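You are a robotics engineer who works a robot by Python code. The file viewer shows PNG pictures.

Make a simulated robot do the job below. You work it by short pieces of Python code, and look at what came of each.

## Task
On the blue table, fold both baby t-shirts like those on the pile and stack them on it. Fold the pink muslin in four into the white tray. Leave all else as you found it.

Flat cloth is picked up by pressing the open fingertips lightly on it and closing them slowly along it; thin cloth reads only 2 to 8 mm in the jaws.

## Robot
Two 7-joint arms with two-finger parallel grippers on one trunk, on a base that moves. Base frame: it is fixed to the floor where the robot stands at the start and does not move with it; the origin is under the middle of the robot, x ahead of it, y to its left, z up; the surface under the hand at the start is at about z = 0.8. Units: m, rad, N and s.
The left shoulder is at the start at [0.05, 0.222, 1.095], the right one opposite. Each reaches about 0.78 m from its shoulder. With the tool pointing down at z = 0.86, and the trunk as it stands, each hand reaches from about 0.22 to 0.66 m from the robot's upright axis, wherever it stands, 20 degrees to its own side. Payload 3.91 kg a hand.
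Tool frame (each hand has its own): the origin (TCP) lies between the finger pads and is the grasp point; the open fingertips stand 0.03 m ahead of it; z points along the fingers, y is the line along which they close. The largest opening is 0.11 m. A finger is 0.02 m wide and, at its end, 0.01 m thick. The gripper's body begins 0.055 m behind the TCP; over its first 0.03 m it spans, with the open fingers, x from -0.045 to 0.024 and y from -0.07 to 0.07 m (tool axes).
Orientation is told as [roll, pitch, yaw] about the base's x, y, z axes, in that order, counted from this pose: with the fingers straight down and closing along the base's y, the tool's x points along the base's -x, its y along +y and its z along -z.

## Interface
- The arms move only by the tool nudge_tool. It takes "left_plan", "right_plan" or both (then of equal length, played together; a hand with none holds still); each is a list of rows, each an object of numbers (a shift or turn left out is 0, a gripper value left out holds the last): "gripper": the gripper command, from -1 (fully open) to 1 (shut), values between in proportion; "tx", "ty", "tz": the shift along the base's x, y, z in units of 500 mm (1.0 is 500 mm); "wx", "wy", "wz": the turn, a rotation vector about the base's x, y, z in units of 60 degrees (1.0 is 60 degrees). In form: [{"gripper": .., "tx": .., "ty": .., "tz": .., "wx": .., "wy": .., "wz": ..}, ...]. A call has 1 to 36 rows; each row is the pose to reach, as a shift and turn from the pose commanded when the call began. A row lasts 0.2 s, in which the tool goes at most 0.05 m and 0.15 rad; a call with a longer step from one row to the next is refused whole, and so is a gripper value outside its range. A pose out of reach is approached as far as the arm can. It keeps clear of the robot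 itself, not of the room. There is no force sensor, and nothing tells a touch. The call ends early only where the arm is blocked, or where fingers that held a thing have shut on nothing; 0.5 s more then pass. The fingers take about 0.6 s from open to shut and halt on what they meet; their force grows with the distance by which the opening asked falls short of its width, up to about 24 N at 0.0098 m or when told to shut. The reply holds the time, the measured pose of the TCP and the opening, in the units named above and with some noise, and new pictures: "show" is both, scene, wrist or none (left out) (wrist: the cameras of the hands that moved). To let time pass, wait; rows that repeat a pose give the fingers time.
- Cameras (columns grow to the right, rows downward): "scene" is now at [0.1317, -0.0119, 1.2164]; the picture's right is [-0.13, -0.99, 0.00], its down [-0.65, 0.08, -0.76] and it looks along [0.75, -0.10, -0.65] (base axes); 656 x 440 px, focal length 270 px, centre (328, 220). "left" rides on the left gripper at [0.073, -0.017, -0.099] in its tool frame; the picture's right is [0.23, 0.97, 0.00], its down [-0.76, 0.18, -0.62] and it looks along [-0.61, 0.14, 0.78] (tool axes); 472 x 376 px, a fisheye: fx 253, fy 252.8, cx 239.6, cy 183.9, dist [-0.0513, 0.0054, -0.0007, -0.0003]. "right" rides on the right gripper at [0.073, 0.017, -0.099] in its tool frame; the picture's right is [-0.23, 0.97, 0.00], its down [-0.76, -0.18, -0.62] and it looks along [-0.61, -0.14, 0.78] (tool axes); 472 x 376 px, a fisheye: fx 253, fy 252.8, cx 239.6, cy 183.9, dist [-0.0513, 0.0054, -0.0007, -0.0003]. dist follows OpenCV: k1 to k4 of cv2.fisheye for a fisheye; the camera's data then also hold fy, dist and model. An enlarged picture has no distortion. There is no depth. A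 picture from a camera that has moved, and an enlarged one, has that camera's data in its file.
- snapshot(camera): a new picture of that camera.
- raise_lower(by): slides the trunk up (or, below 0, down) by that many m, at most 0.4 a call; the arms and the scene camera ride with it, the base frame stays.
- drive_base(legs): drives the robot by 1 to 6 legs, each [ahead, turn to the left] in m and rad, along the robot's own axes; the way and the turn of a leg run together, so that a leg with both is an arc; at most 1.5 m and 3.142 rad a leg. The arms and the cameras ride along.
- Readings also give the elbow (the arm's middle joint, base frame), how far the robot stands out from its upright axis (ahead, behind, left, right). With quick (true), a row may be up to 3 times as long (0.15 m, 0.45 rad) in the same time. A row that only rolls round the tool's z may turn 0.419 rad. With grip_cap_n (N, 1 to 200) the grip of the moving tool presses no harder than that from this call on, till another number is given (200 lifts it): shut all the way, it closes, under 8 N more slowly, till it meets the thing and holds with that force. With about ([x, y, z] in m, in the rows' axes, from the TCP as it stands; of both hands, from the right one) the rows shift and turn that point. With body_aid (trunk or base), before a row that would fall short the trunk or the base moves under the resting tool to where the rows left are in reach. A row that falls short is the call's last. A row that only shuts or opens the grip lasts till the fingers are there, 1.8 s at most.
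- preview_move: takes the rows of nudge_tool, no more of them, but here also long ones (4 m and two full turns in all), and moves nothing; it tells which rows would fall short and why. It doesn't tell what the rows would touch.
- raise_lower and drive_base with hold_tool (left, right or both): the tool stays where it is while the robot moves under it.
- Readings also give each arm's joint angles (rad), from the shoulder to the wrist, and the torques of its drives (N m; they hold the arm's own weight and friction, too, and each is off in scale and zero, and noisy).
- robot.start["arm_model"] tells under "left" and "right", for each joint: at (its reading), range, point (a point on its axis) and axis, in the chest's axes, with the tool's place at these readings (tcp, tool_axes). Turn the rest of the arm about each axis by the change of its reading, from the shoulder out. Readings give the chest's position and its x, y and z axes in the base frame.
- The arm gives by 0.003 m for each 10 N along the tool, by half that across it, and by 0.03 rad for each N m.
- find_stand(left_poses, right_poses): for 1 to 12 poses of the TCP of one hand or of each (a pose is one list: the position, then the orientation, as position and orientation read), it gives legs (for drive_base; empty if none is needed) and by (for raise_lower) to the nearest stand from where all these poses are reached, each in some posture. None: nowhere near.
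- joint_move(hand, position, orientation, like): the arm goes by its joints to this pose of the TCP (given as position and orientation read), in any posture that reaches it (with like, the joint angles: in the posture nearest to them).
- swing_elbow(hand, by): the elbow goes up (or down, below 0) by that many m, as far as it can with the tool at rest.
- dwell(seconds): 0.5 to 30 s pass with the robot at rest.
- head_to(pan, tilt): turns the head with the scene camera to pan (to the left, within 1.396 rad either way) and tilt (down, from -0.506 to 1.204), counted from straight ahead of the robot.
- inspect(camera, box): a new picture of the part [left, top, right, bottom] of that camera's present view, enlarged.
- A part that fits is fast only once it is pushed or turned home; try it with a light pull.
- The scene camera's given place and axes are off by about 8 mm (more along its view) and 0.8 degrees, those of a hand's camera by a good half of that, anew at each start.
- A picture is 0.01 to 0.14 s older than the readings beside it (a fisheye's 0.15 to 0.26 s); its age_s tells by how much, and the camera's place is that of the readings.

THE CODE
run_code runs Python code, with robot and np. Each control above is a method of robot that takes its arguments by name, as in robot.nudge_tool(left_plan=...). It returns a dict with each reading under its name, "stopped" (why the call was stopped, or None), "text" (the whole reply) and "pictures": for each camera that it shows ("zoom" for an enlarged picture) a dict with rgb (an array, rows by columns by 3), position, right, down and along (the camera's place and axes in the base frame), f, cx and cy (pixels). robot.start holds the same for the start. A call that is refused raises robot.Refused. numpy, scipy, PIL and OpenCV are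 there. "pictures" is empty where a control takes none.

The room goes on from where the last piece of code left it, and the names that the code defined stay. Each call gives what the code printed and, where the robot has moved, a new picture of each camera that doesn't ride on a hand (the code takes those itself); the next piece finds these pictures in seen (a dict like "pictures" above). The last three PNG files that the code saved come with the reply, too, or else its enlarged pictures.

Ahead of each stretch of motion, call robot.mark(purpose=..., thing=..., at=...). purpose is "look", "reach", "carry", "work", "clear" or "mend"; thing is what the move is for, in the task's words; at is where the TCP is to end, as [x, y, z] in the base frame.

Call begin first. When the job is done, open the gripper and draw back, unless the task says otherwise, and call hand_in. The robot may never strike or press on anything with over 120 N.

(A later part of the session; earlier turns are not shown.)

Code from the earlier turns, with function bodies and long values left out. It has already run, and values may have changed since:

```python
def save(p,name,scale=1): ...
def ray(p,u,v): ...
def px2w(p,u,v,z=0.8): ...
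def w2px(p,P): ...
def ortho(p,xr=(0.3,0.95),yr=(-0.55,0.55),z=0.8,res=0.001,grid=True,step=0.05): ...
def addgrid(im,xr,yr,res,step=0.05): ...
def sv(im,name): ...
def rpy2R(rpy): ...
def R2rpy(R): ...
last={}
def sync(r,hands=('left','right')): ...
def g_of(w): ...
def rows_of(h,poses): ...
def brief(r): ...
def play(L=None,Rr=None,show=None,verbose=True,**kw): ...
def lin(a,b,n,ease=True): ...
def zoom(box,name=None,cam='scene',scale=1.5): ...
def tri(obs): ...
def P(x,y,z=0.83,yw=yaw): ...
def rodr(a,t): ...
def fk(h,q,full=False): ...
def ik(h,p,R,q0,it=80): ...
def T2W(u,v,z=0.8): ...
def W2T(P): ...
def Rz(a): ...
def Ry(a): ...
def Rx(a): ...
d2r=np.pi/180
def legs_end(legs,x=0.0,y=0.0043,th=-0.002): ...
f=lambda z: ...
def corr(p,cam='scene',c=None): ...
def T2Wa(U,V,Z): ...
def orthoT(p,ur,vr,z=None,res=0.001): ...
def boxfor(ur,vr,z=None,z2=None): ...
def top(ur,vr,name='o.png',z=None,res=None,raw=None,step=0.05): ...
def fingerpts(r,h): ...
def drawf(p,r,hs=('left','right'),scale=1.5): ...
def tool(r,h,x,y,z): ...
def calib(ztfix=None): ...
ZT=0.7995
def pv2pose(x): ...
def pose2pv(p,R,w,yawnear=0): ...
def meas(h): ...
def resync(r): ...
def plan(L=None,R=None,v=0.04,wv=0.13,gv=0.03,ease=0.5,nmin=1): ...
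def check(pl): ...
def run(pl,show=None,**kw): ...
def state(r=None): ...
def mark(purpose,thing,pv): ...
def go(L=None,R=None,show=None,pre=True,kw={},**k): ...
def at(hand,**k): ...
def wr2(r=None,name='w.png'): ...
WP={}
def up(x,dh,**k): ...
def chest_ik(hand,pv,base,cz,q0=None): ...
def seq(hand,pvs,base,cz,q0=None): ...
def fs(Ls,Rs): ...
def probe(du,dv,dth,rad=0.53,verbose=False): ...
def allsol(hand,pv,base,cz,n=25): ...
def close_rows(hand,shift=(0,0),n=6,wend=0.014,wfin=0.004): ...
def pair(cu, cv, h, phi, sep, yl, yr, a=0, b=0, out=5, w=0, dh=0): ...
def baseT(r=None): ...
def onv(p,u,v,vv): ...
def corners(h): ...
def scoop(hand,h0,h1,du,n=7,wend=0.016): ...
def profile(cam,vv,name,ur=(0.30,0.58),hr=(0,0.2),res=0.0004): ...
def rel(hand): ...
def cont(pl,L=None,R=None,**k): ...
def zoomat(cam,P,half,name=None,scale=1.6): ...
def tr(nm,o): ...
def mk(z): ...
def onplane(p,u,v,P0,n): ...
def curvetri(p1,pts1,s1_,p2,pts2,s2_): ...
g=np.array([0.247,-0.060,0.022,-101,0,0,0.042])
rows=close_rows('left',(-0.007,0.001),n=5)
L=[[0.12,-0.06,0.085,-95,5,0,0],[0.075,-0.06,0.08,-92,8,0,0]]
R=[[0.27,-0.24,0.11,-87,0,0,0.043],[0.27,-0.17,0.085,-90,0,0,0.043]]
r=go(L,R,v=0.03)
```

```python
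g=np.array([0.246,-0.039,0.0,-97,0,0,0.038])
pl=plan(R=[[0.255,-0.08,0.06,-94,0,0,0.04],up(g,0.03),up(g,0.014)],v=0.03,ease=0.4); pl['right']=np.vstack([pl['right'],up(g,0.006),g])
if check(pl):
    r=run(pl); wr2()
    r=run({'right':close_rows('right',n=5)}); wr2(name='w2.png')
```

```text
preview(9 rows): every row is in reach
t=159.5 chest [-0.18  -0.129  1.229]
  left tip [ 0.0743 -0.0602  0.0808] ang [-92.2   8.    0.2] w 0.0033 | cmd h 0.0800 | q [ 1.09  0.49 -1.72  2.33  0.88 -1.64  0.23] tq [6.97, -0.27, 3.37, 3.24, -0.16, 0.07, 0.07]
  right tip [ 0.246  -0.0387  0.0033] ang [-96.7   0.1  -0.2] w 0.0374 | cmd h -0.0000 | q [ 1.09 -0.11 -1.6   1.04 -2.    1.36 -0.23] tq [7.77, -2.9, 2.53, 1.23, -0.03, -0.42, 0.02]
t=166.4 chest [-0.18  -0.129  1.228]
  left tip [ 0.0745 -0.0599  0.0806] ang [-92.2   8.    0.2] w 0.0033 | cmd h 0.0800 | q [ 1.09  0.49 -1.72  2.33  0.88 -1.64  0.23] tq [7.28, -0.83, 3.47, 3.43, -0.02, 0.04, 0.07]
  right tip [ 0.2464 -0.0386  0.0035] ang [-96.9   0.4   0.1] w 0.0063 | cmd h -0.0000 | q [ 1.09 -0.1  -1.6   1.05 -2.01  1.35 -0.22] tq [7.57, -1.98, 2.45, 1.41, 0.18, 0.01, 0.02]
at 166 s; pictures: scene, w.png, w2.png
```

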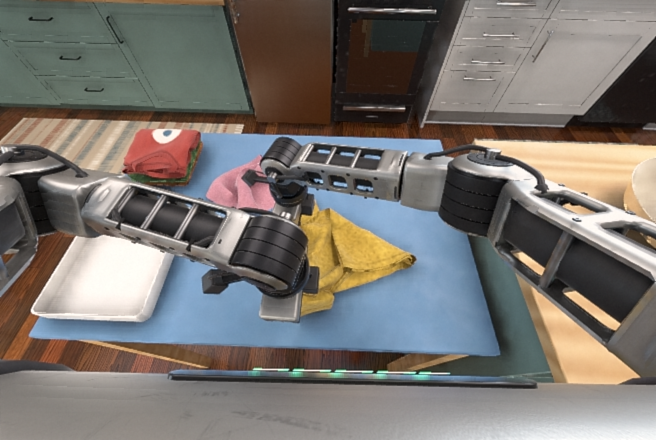

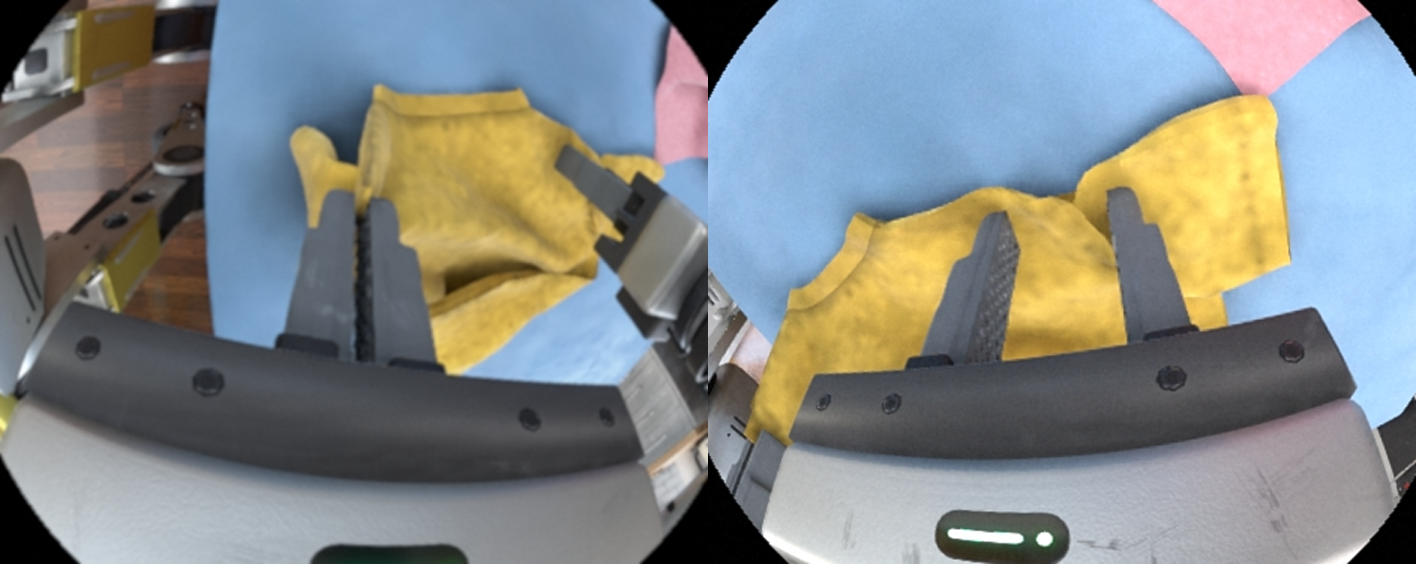

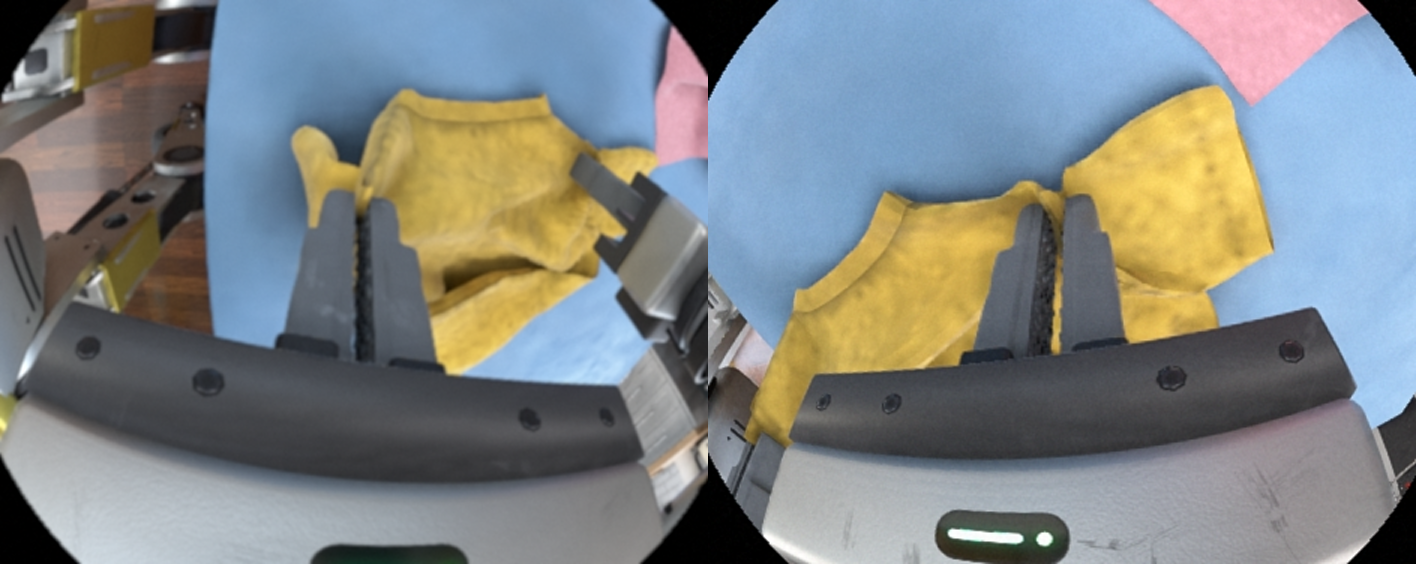

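```python
L=[[0.095,-0.065,0.11,-86,6,0,0],[0.13,-0.12,0.20,-80,5,0,0],[0.15,-0.22,0.31,-76,5,-4,0],[0.155,-0.30,0.375,-75,5,-8,0]]
R=[[0.275,-0.05,0.07,-100,0,0,0],[0.33,-0.12,0.19,-103,0,3,0],[0.355,-0.22,0.31,-105,0,6,0],[0.36,-0.30,0.375,-105,0,10,0]]
mark('work','yellow baby t-shirt',R[-1])
r=go(L,R,v=0.035)
if r: wr2(); ys=corr(zoom([260,20,560,320],'a.png',scale=2))
```

```text
preview(16 rows): every row is in reach
t=170.1 chest [-0.179 -0.129  1.227]
  left tip [ 0.1543 -0.3006  0.3751] ang [-75.    5.   -7.9] w 0.0033 | cmd h 0.3750 | q [ 1.86 -0.25 -1.28  1.35  1.7  -1.7   0.33] tq [9.25, 2.16, 4.95, -0.22, 0.1, 0.36, 0.13]
  right tip [ 0.3592 -0.3005  0.3753] ang [-104.9    0.    10.1] w 0.0037 | cmd h 0.3750 | q [ 1.78  0.55 -1.35  1.16 -1.39  1.83 -0.62] tq [11.16, -0.41, 4.54, 0.11, -0.01, -0.34, 0.07]
at 171 s; pictures: scene, w.png, a.png
```

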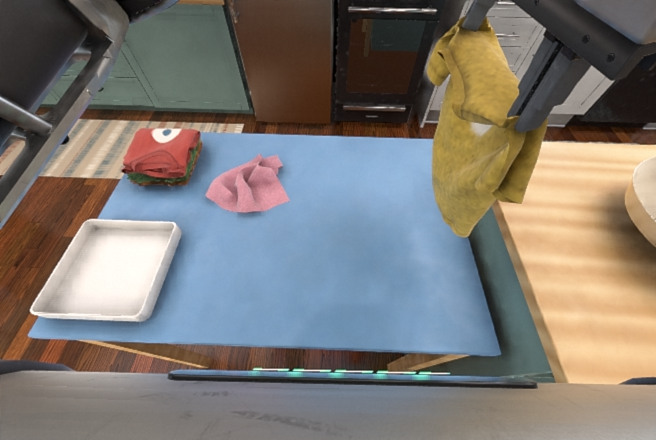

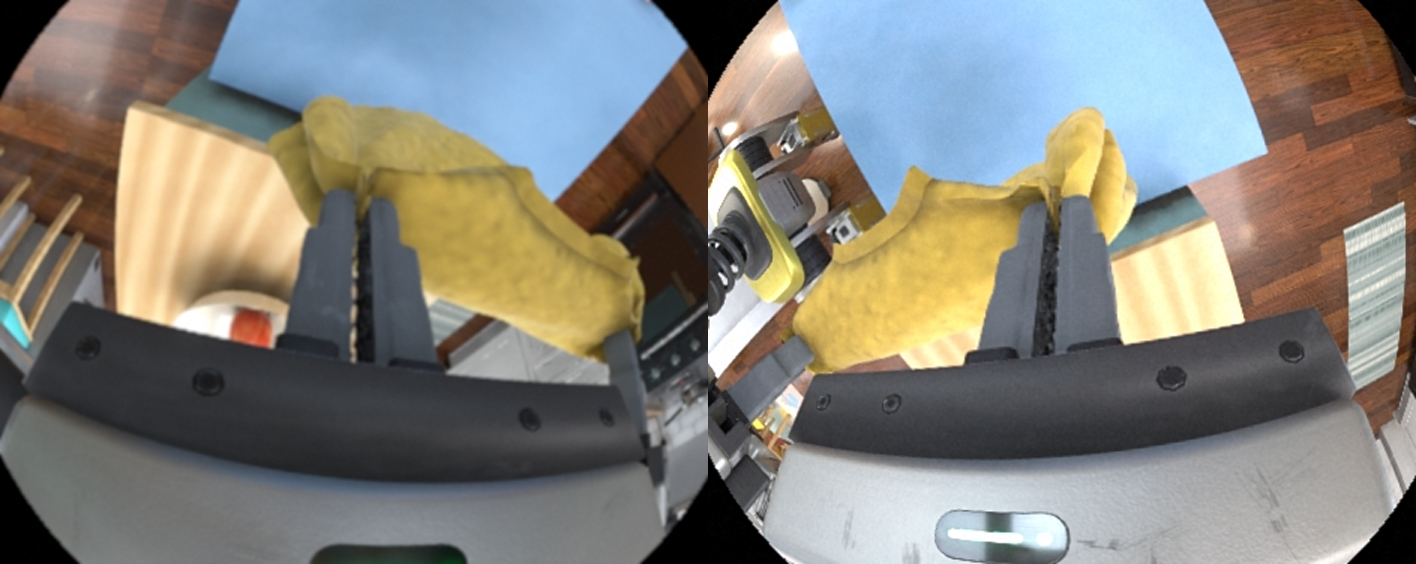

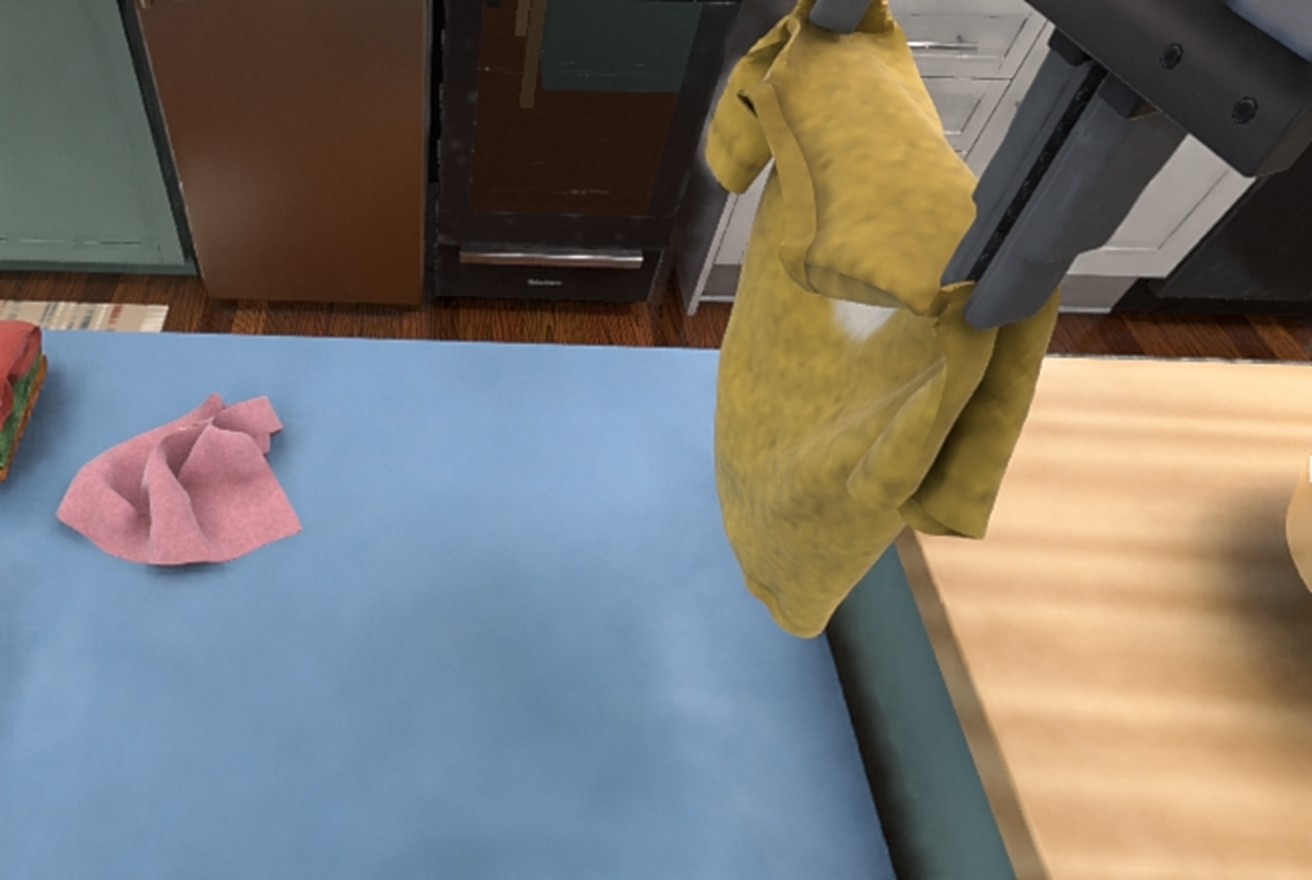

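```python
y2=corr(zoom([415,130,535,250],'a.png',scale=2))
for vv in (-0.30,-0.33,-0.36): print(vv,onv(ys,810/2,637/2,vv)-[0,0,ZT],onv(ys,716/2,440/2,vv)-[0,0,ZT],onv(ys,905/2,520/2,vv)-[0,0,ZT])
zl_=corr(zoom([160,30,380,200],'b.png',cam='left',scale=2),'left')
```

```text
-0.3 [ 0.11221648 -0.3         0.22183862] [ 0.2789929  -0.3         0.17699982] [ 0.11473462 -0.3         0.3068578 ]
-0.33 [ 0.14333802 -0.33        0.16865922] [ 0.33790826 -0.33        0.11634788] [ 0.14627581 -0.33        0.26784711]
-0.36 [ 0.17445955 -0.36        0.11547981] [ 0.39682362 -0.36        0.05569595] [ 0.177817   -0.36        0.22883643]
at 172 s; pictures: a.png, b.png
```

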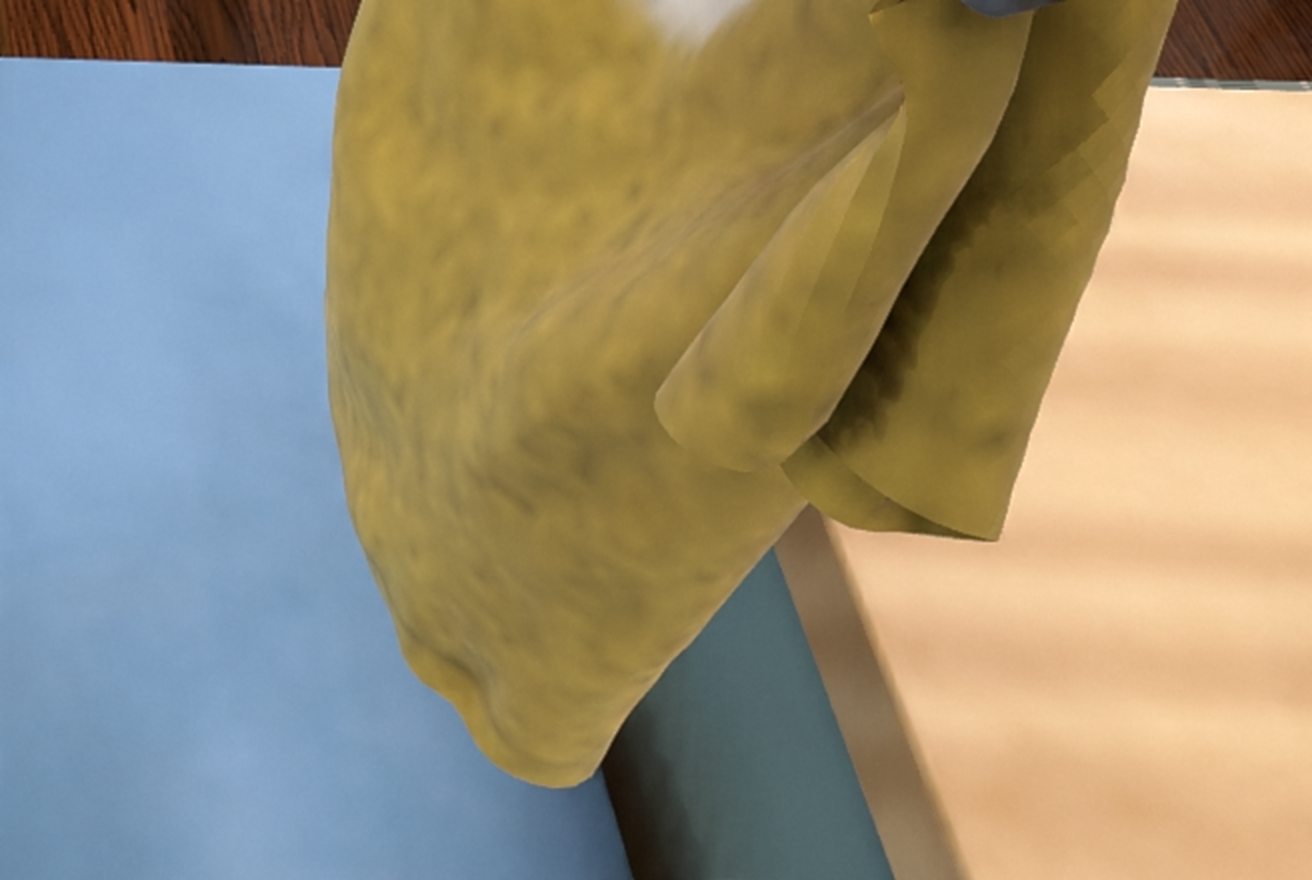

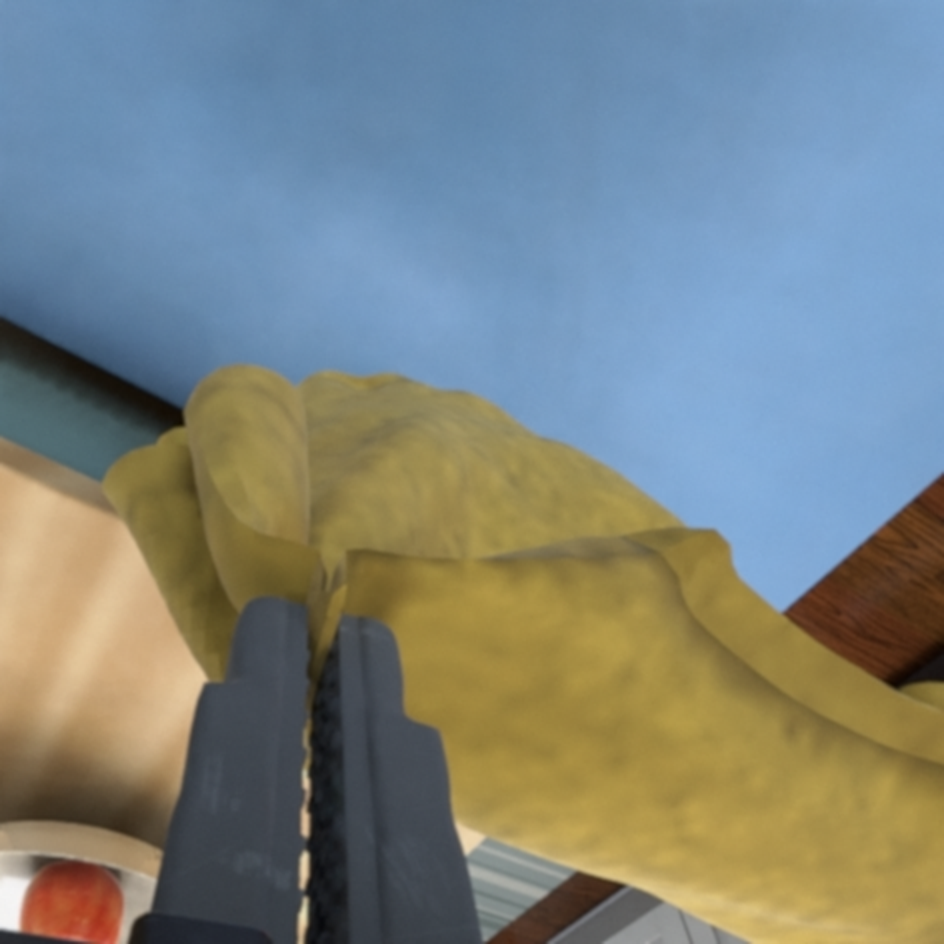

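```python
vs=[-0.335,-0.318,-0.25,-0.15,-0.066]; hs=[0.335,0.278,0.20,0.10,0.022]
L=[[0.148,v_,h_,-75,5,b_,0] for v_,h_,b_ in zip(vs,hs,[-10,-8,-2,3,3])]
R=[[0.356,v_,h_,-105,a_,b_,0] for v_,h_,b_,a_ in zip(vs,hs,[10,12,14,14,14],[0,0,2,4,5])]
mark('work','yellow baby t-shirt',R[-1])
r=go(L,R,v=0.038)
if r: wr2(); top((0.0,0.52),(-0.45,0.05),'a.png',z=ZT+0.006)
```

```text
preview(14 rows): every row is in reach
t=175.1 chest [-0.179 -0.129  1.227]
  left tip [ 0.1476 -0.0662  0.0222] ang [-75.1   4.7   2.8] w 0.0033 | cmd h 0.0220 | q [ 1.38  0.35 -2.03  1.94  1.1  -1.22  0.42] tq [9.6, -1.11, 4.19, 2.09, 0.36, -0.09, 0.13]
  right tip [ 0.3549 -0.0665  0.0221] ang [-105.     4.8   13.7] w 0.0037 | cmd h 0.0220 | q [ 1.18 -0.01 -1.56  0.83 -1.78  1.08 -0.45] tq [11.76, -0.75, 3.97, 1.42, -0.02, -0.57, 0.07]
at 175 s; pictures: scene, w.png, a.png
```

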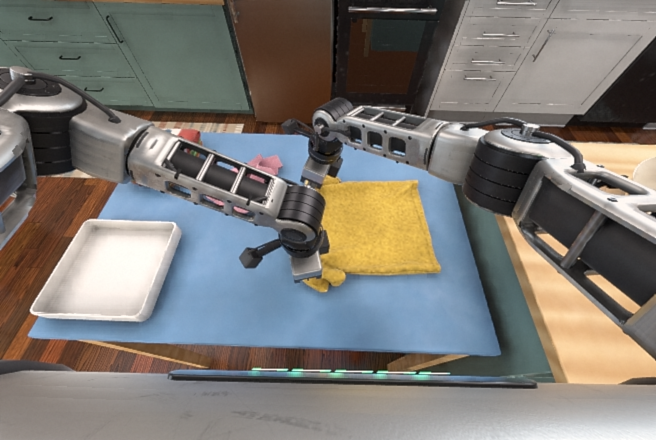

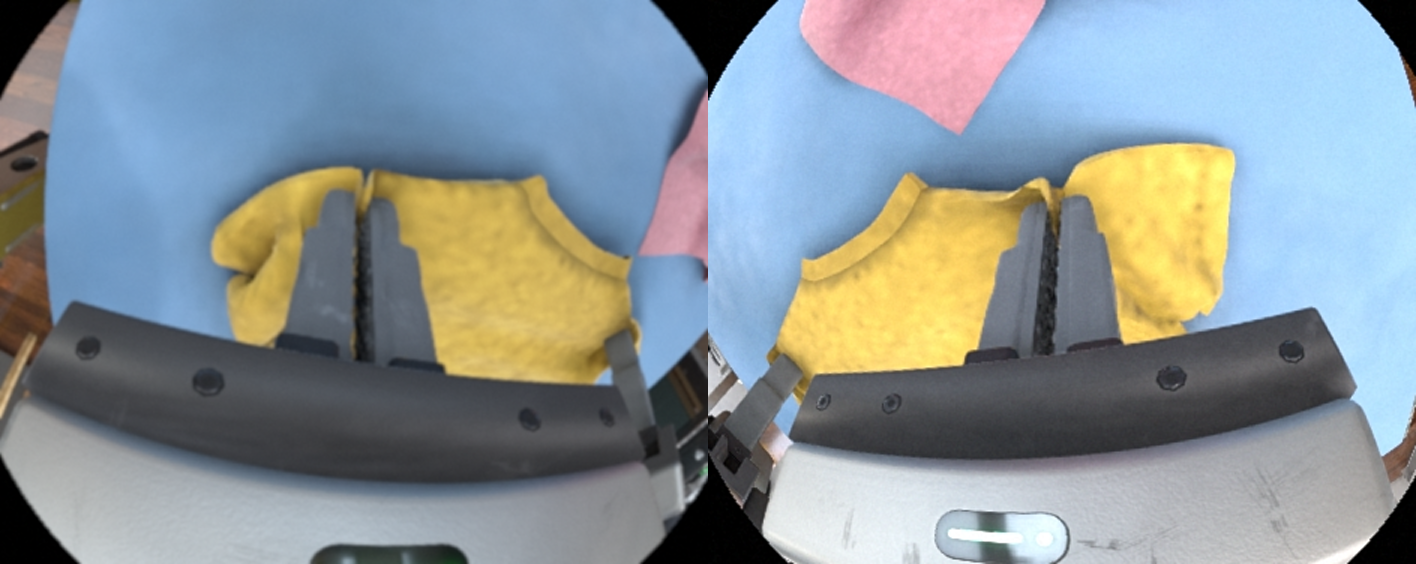

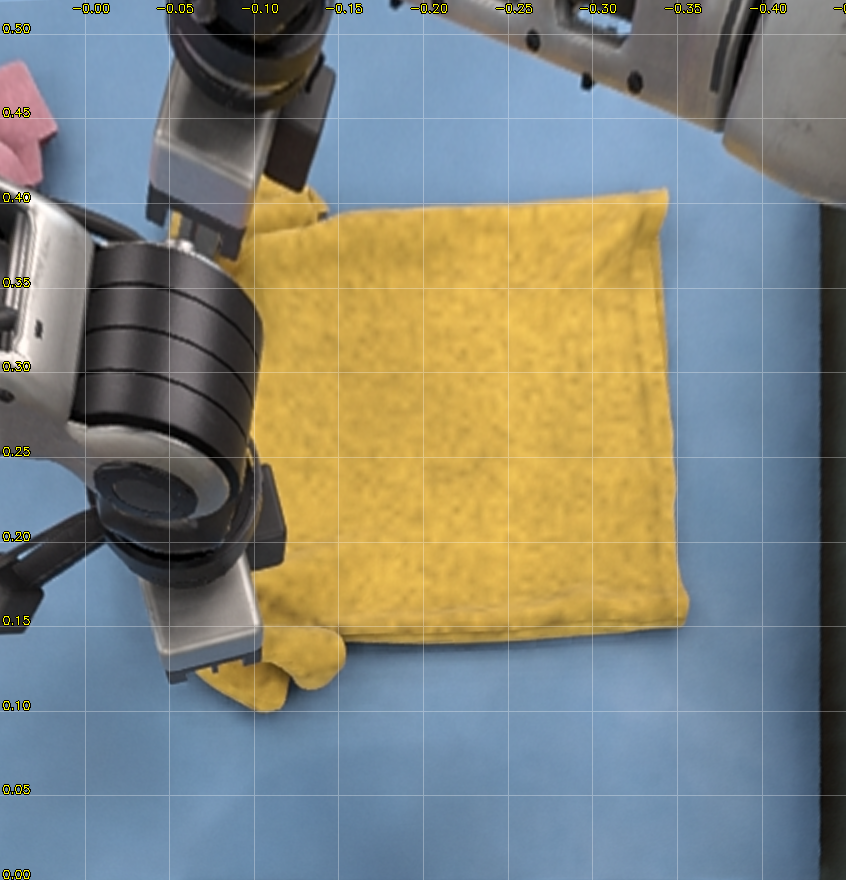

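```python
el=np.array([-np.sin(75*d2r),-np.cos(75*d2r)]); er=np.array([np.sin(75*d2r),-np.cos(75*d2r)])
def openout(hand,e,h):
    return [at(hand,h=h+0.004)]+[at(hand,h=h,w=w_,du=e[0]*(w_-0.004)/2,dv=e[1]*(w_-0.004)/2) for w_ in (0.015,0.026,0.037)]+[at(hand,h=h+0.012,w=0.042,du=e[0]*0.02,dv=e[1]*0.02)]
pl={'left':np.array(openout('left',el,0.008)),'right':np.array(openout('right',er,0.009))}
L=[[0.125,-0.06,0.07,-75,4,0,0.042],[0.12,0.0,0.11,-70,3,0,0.042],[0.11,0.05,0.12,-65,3,0,0.042]]
R=[[0.365,-0.085,0.07,-102,5,10,0.042],[0.29,-0.24,0.13,-95,3,4,0.042],[0.17,-0.375,0.13,-90,0,0,0.042]]
pl=cont(pl,L,R,v=0.04,ease=0.3)
if check(pl):
    mark('clear','yellow baby t-shirt',R[-1]); r=run(pl); wr2(); top((0.02,0.5),(-0.42,0.04),'a.png',z=ZT+0.005)
```

```text
preview(17 rows): every row is in reach
t=179.2 chest [-0.179 -0.128  1.228]
  left tip [0.1099 0.0495 0.1203] ang [-64.9   3.   -0.1] w 0.0418 | cmd h 0.1200 | q [ 1.59  0.92 -1.99  2.4   1.22 -1.29  0.38] tq [7.3, -1.2, 3.62, 1.53, 0.15, -0.01, 0.12]
  right tip [ 0.17   -0.3748  0.1304] ang [-89.9   0.3  -0.1] w 0.0425 | cmd h 0.1300 | q [ 1.39  1.16 -1.66  2.18 -1.78  1.4  -0.51] tq [7.15, 1.85, 4.22, 0.85, 0.13, -0.13, 0.04]
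at 179 s; pictures: scene, w.png, a.png
```

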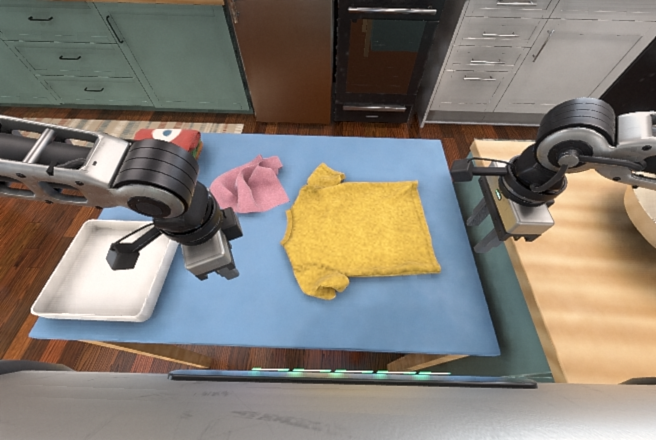

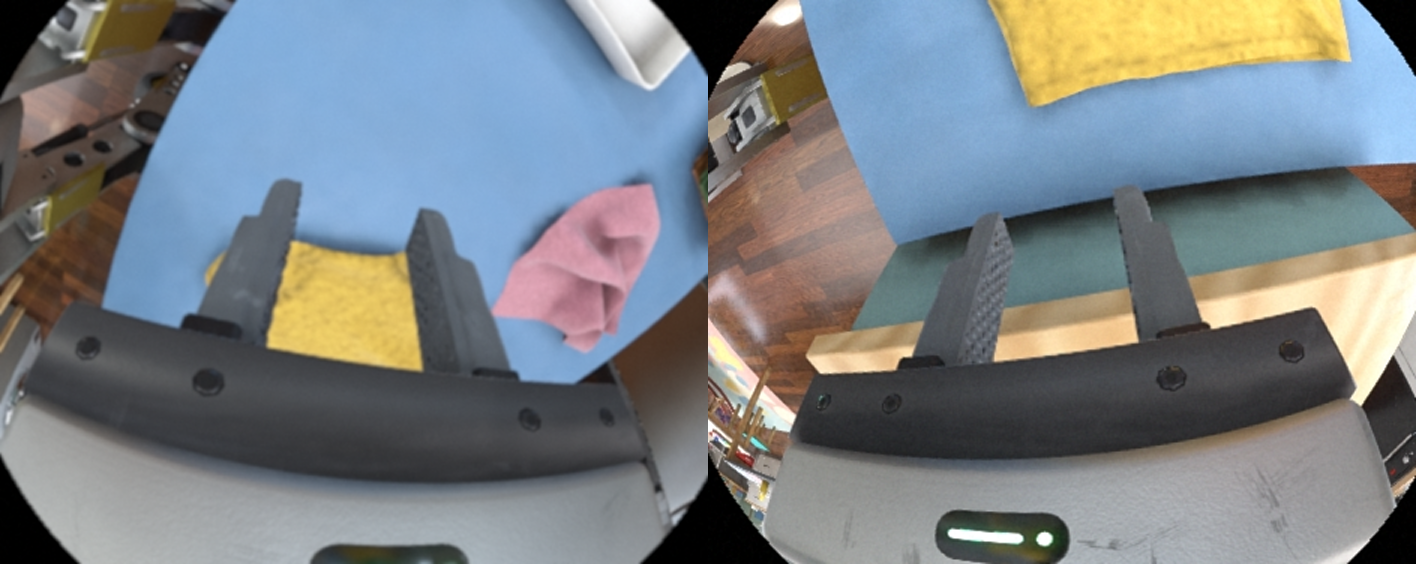

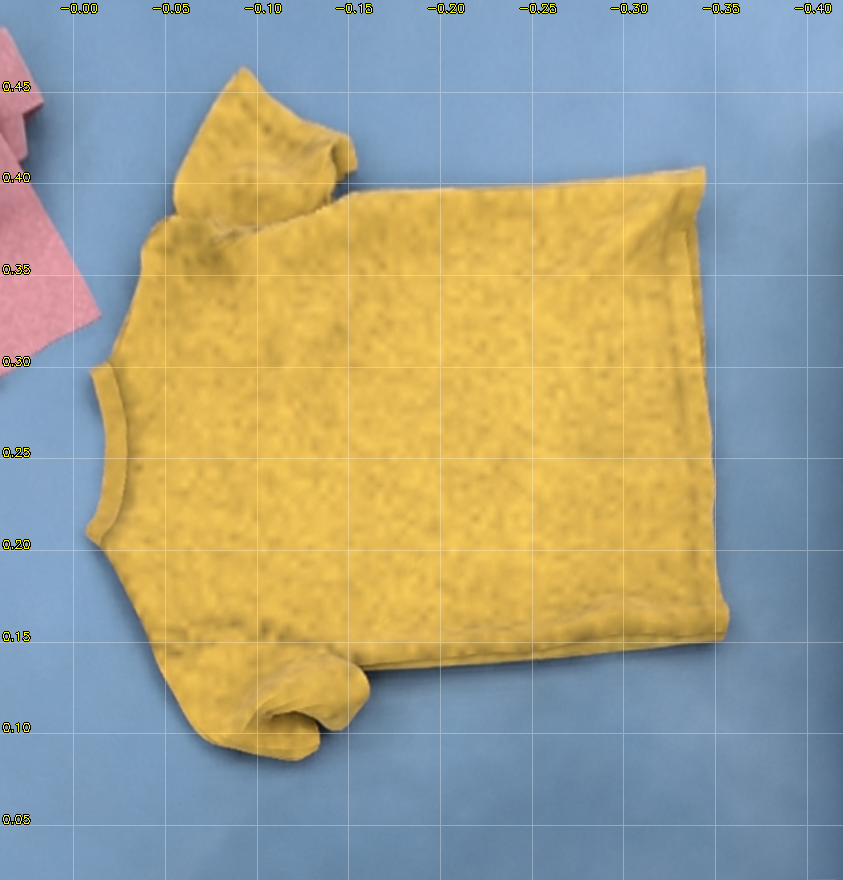

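```python
ys=zoomat('scene',T2W(0.115,-0.11,0.81),32,'a.png',1.6); ys2=zoomat('scene',T2W(0.42,-0.11,0.81),26,'b.png',1.6)
top((0.12,0.44),(-0.39,-0.24),'c.png',z=ZT+0.005,step=0.02)
```

```text
at 179 s; pictures: a.png, b.png, c.png
```

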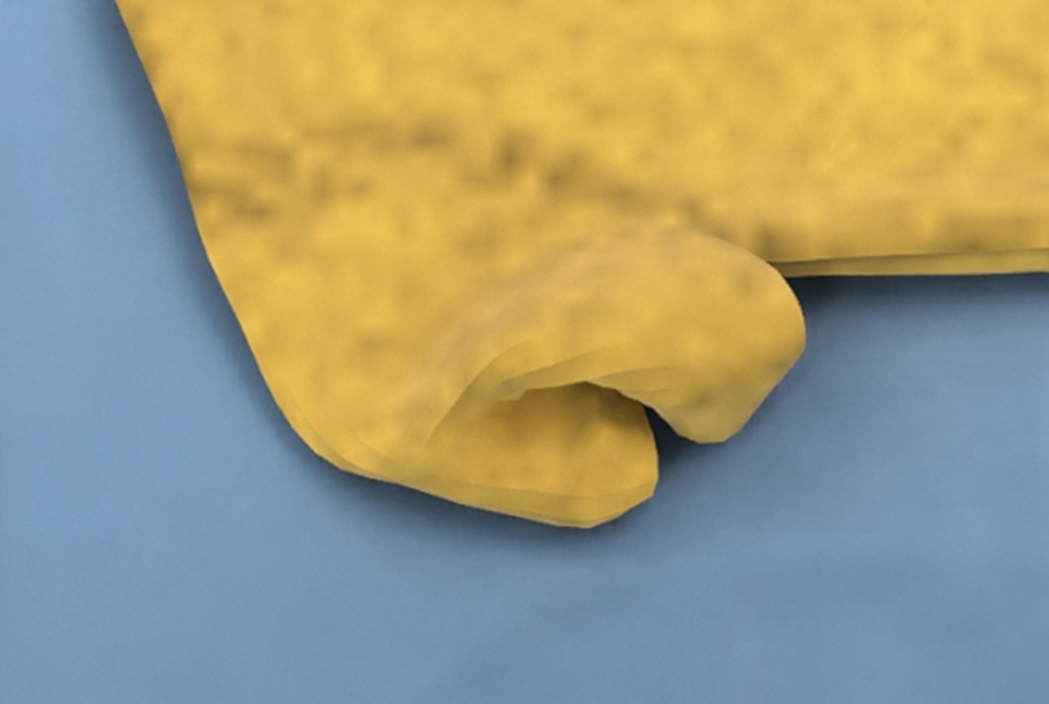

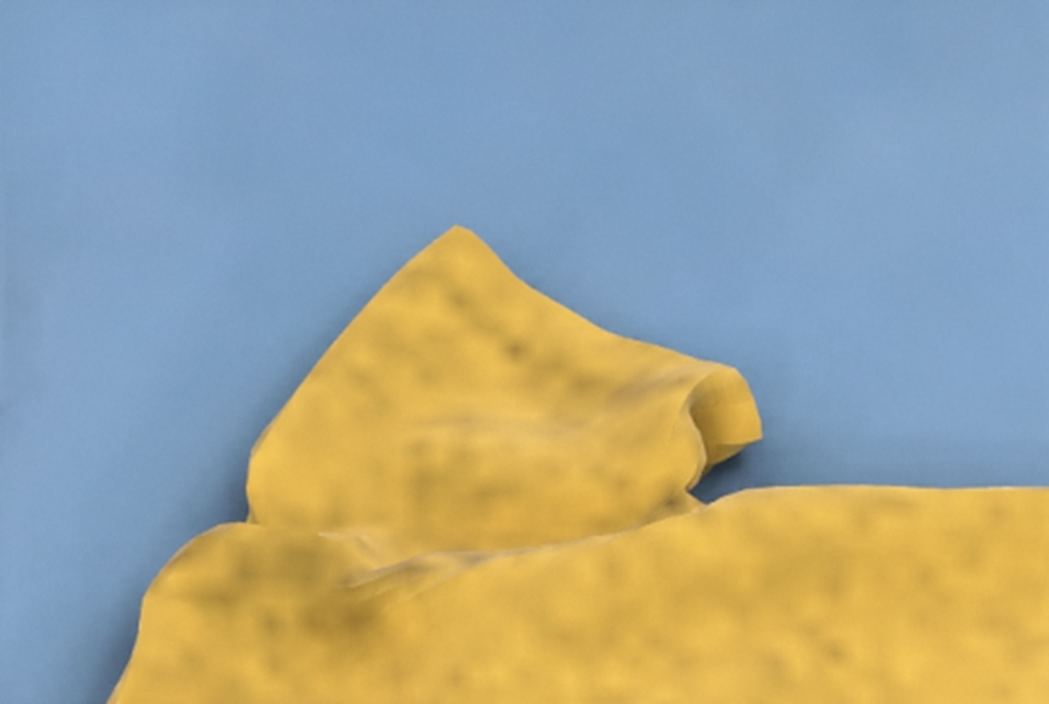

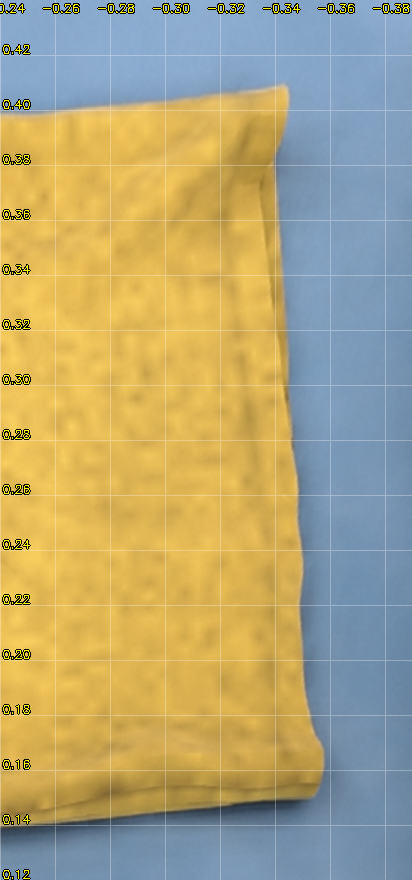

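```python
gl=np.array([0.093,-0.097,0.0,-103,0,0,0.034]); gr=np.array([0.156,-0.328,0.0,-86,0,0,0.04])
pl=plan(L=[[0.098,-0.06,0.075,-92,1,0,0.036],up(gl,0.04),up(gl,0.016)],R=[[0.16,-0.345,0.075,-87,0,0,0.04],up(gr,0.04),up(gr,0.016)],v=0.033,ease=0.4)
for h,g in (('left',gl),('right',gr)): pl[h]=np.vstack([pl[h],up(g,0.007),g])
test=cont(pl,[[0.07,-0.085,0.04,-115,0,0,0],[0.055,-0.075,0.06,-120,0,0,0]],[[0.13,-0.32,0.02,-88,0,0,0],[0.098,-0.305,0.025,-90,0,0,0]])
if check(test):
    mark('reach','yellow baby t-shirt',gl); r=run(pl); wr2()
```

```text
preview(13 rows): every row is in reach
t=181.5 chest [-0.18  -0.128  1.227]
  left tip [ 0.0931 -0.0978  0.0033] ang [-102.9    0.3   -0.2] w 0.0348 | cmd h -0.0000 | q [ 1.33  0.26 -2.09  1.96  1.09 -1.15  0.06] tq [7.56, -0.71, 2.76, 1.77, 0.01, 0.28, 0.09]
  right tip [ 0.1562 -0.328   0.0028] ang [-86.1   0.   -0.2] w 0.0392 | cmd h -0.0000 | q [ 1.12  0.91 -1.78  2.   -2.09  1.2  -0.4 ] tq [5.67, 2.88, 2.93, 1.66, -0.07, -0.45, 0.01]
at 181 s; pictures: scene, w.png
```

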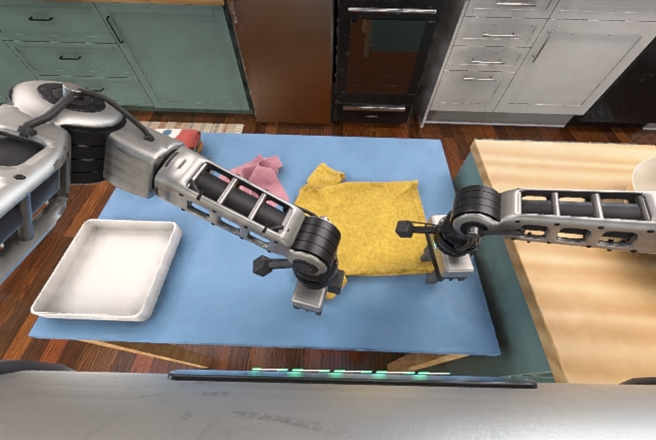

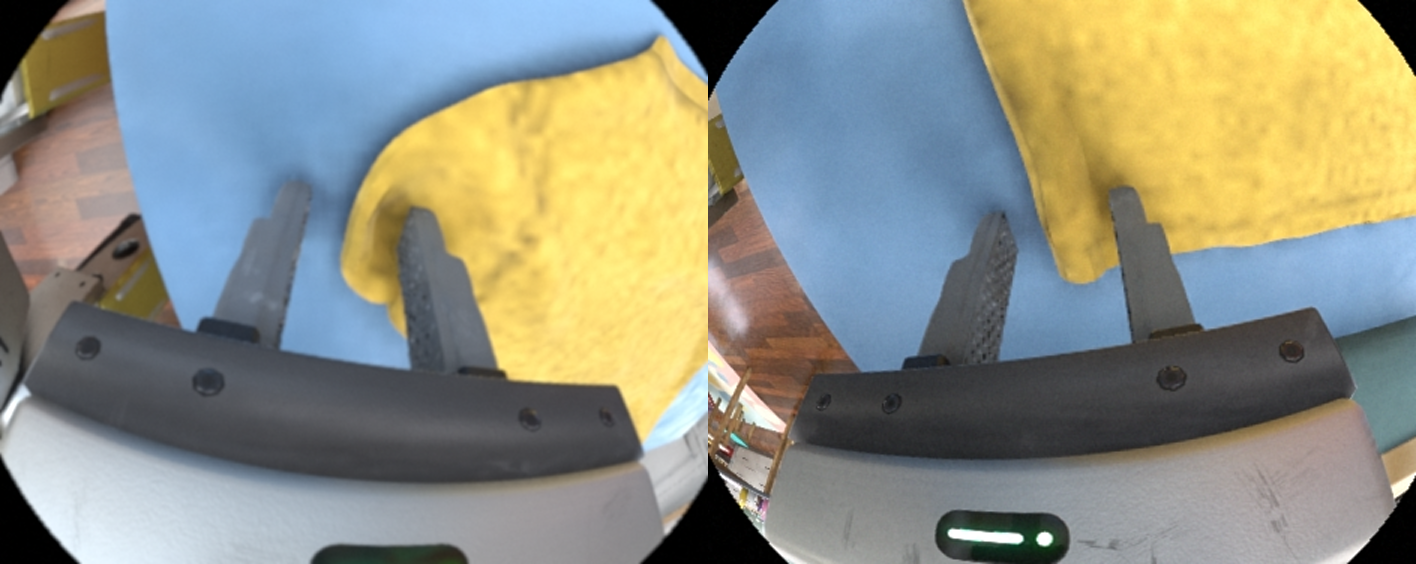

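```python
mark('work','yellow baby t-shirt',[0.055,-0.075,0.06,-120,0,0,0])
r=run({'left':close_rows('left',n=5),'right':close_rows('right',n=5)})
if min(last['left_width'],last['right_width'])>0.002:
    r=go([[0.078,-0.09,0.028,-112,0,0,0],[0.050,-0.075,0.05,-122,0,0,0]],[[0.138,-0.322,0.017,-87,0,0,0],[0.098,-0.305,0.024,-90,0,0,0]],v=0.02)
    wr2(); top((0.02,0.5),(-0.42,0.04),'a.png',z=ZT+0.005)
```

```text
t=188.2 chest [-0.18  -0.128  1.227]
  left tip [ 0.094  -0.0982  0.0033] ang [-103.2    0.2   -0.3] w 0.0052 | cmd h -0.0000 | q [ 1.33  0.26 -2.09  1.96  1.09 -1.15  0.05] tq [6.64, -0.87, 2.09, 1.85, 0.34, 0.06, 0.06]
  right tip [ 0.1571 -0.3275  0.0028] ang [-86.    0.6   0.3] w 0.0059 | cmd h -0.0000 | q [ 1.12  0.92 -1.78  2.01 -2.1   1.19 -0.4 ] tq [5.89, 3.87, 2.33, 1.62, 0.26, 0.18, 0.01]
preview(5 rows): every row is in reach
t=189.6 chest [-0.179 -0.129  1.227]
  left tip [ 0.0498 -0.0756  0.0511] ang [-121.9   -0.     0.2] w 0.0026 | cmd h 0.0500 | q [ 1.45  0.3  -2.11  2.23  1.1  -1.21 -0.09] tq [8.34, -1.08, 3.51, 2.27, 0.19, 0.04, 0.04]
  right tip [ 0.0978 -0.3055  0.0244] ang [-90.1   0.1   0.1] w 0.0030 | cmd h 0.0240 | q [ 1.1   0.93 -1.81  2.24 -2.2   1.29 -0.13] tq [6.17, 2.91, 3.66, 2.46, 0.06, -0.12, 0.0]
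at 190 s; pictures: scene, w.png, a.png
```

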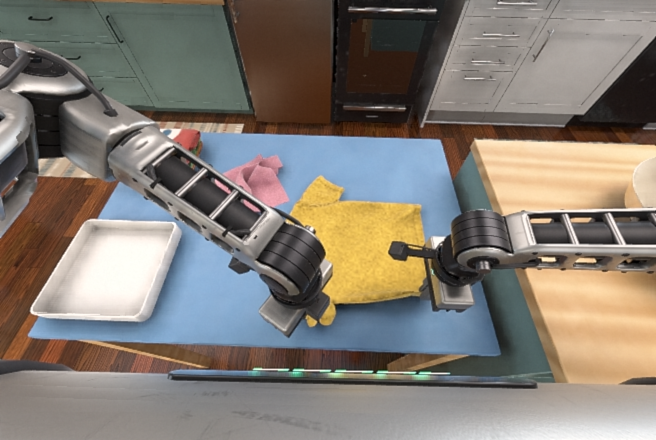

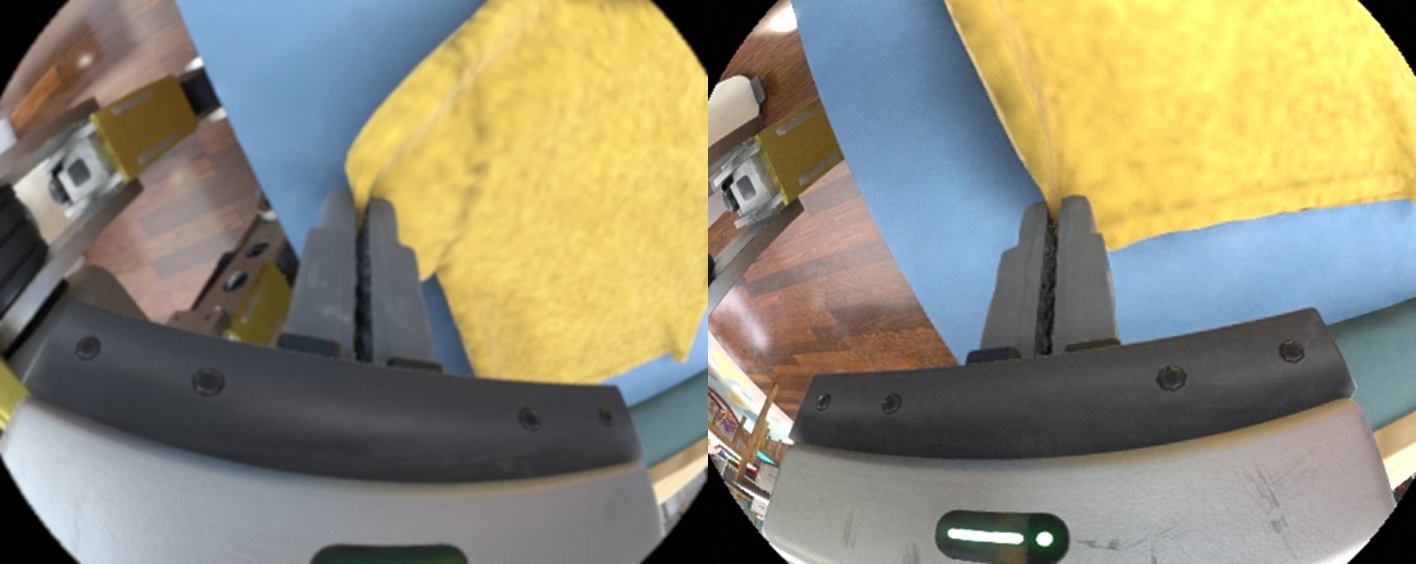

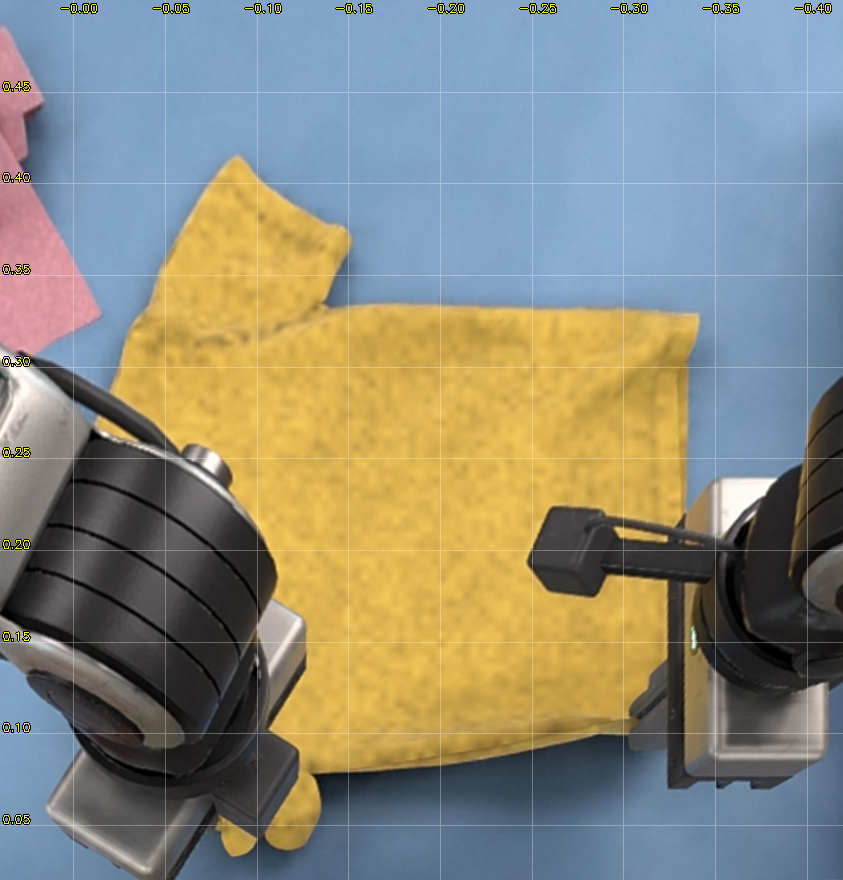

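```python
L=[[0.080,-0.077,0.072,-105,-3,-2,0],[0.126,-0.079,0.082,-80,-11,-6,0],[0.172,-0.080,0.063,-55,-19,-10,0],[0.202,-0.080,0.024,-38,-24,-12,0]]
R=[[0.105,-0.306,0.034,-90,-4,0,0],[0.123,-0.306,0.040,-90,-14,0,0],[0.141,-0.306,0.034,-90,-24,0,0],[0.154,-0.306,0.021,-90,-30,0,0]]
mark('work','yellow baby t-shirt',L[-1])
r=go(L,R,v=0.025)
if r: wr2(); top((0.02,0.5),(-0.42,0.04),'a.png',z=ZT+0.007)
```

```text
preview(13 rows): every row is in reach
t=192.8 chest [-0.179 -0.129  1.227]
  left tip [ 0.2013 -0.0803  0.024 ] ang [-38.  -24.2 -12.3] w 0.0026 | cmd h 0.0240 | q [ 1.27  0.34 -1.83  1.31  1.87 -1.24  0.18] tq [11.93, -1.05, 4.6, 1.47, 0.51, -0.01, 0.15]
  right tip [ 0.1542 -0.3061  0.0215] ang [-90.  -29.9  -0.1] w 0.0026 | cmd h 0.0210 | q [ 1.15  0.67 -1.7   1.54 -1.48  1.51 -0.69] tq [8.71, 2.07, 4.36, 1.63, 0.29, 0.18, 0.0]
at 193 s; pictures: scene, w.png, a.png
```

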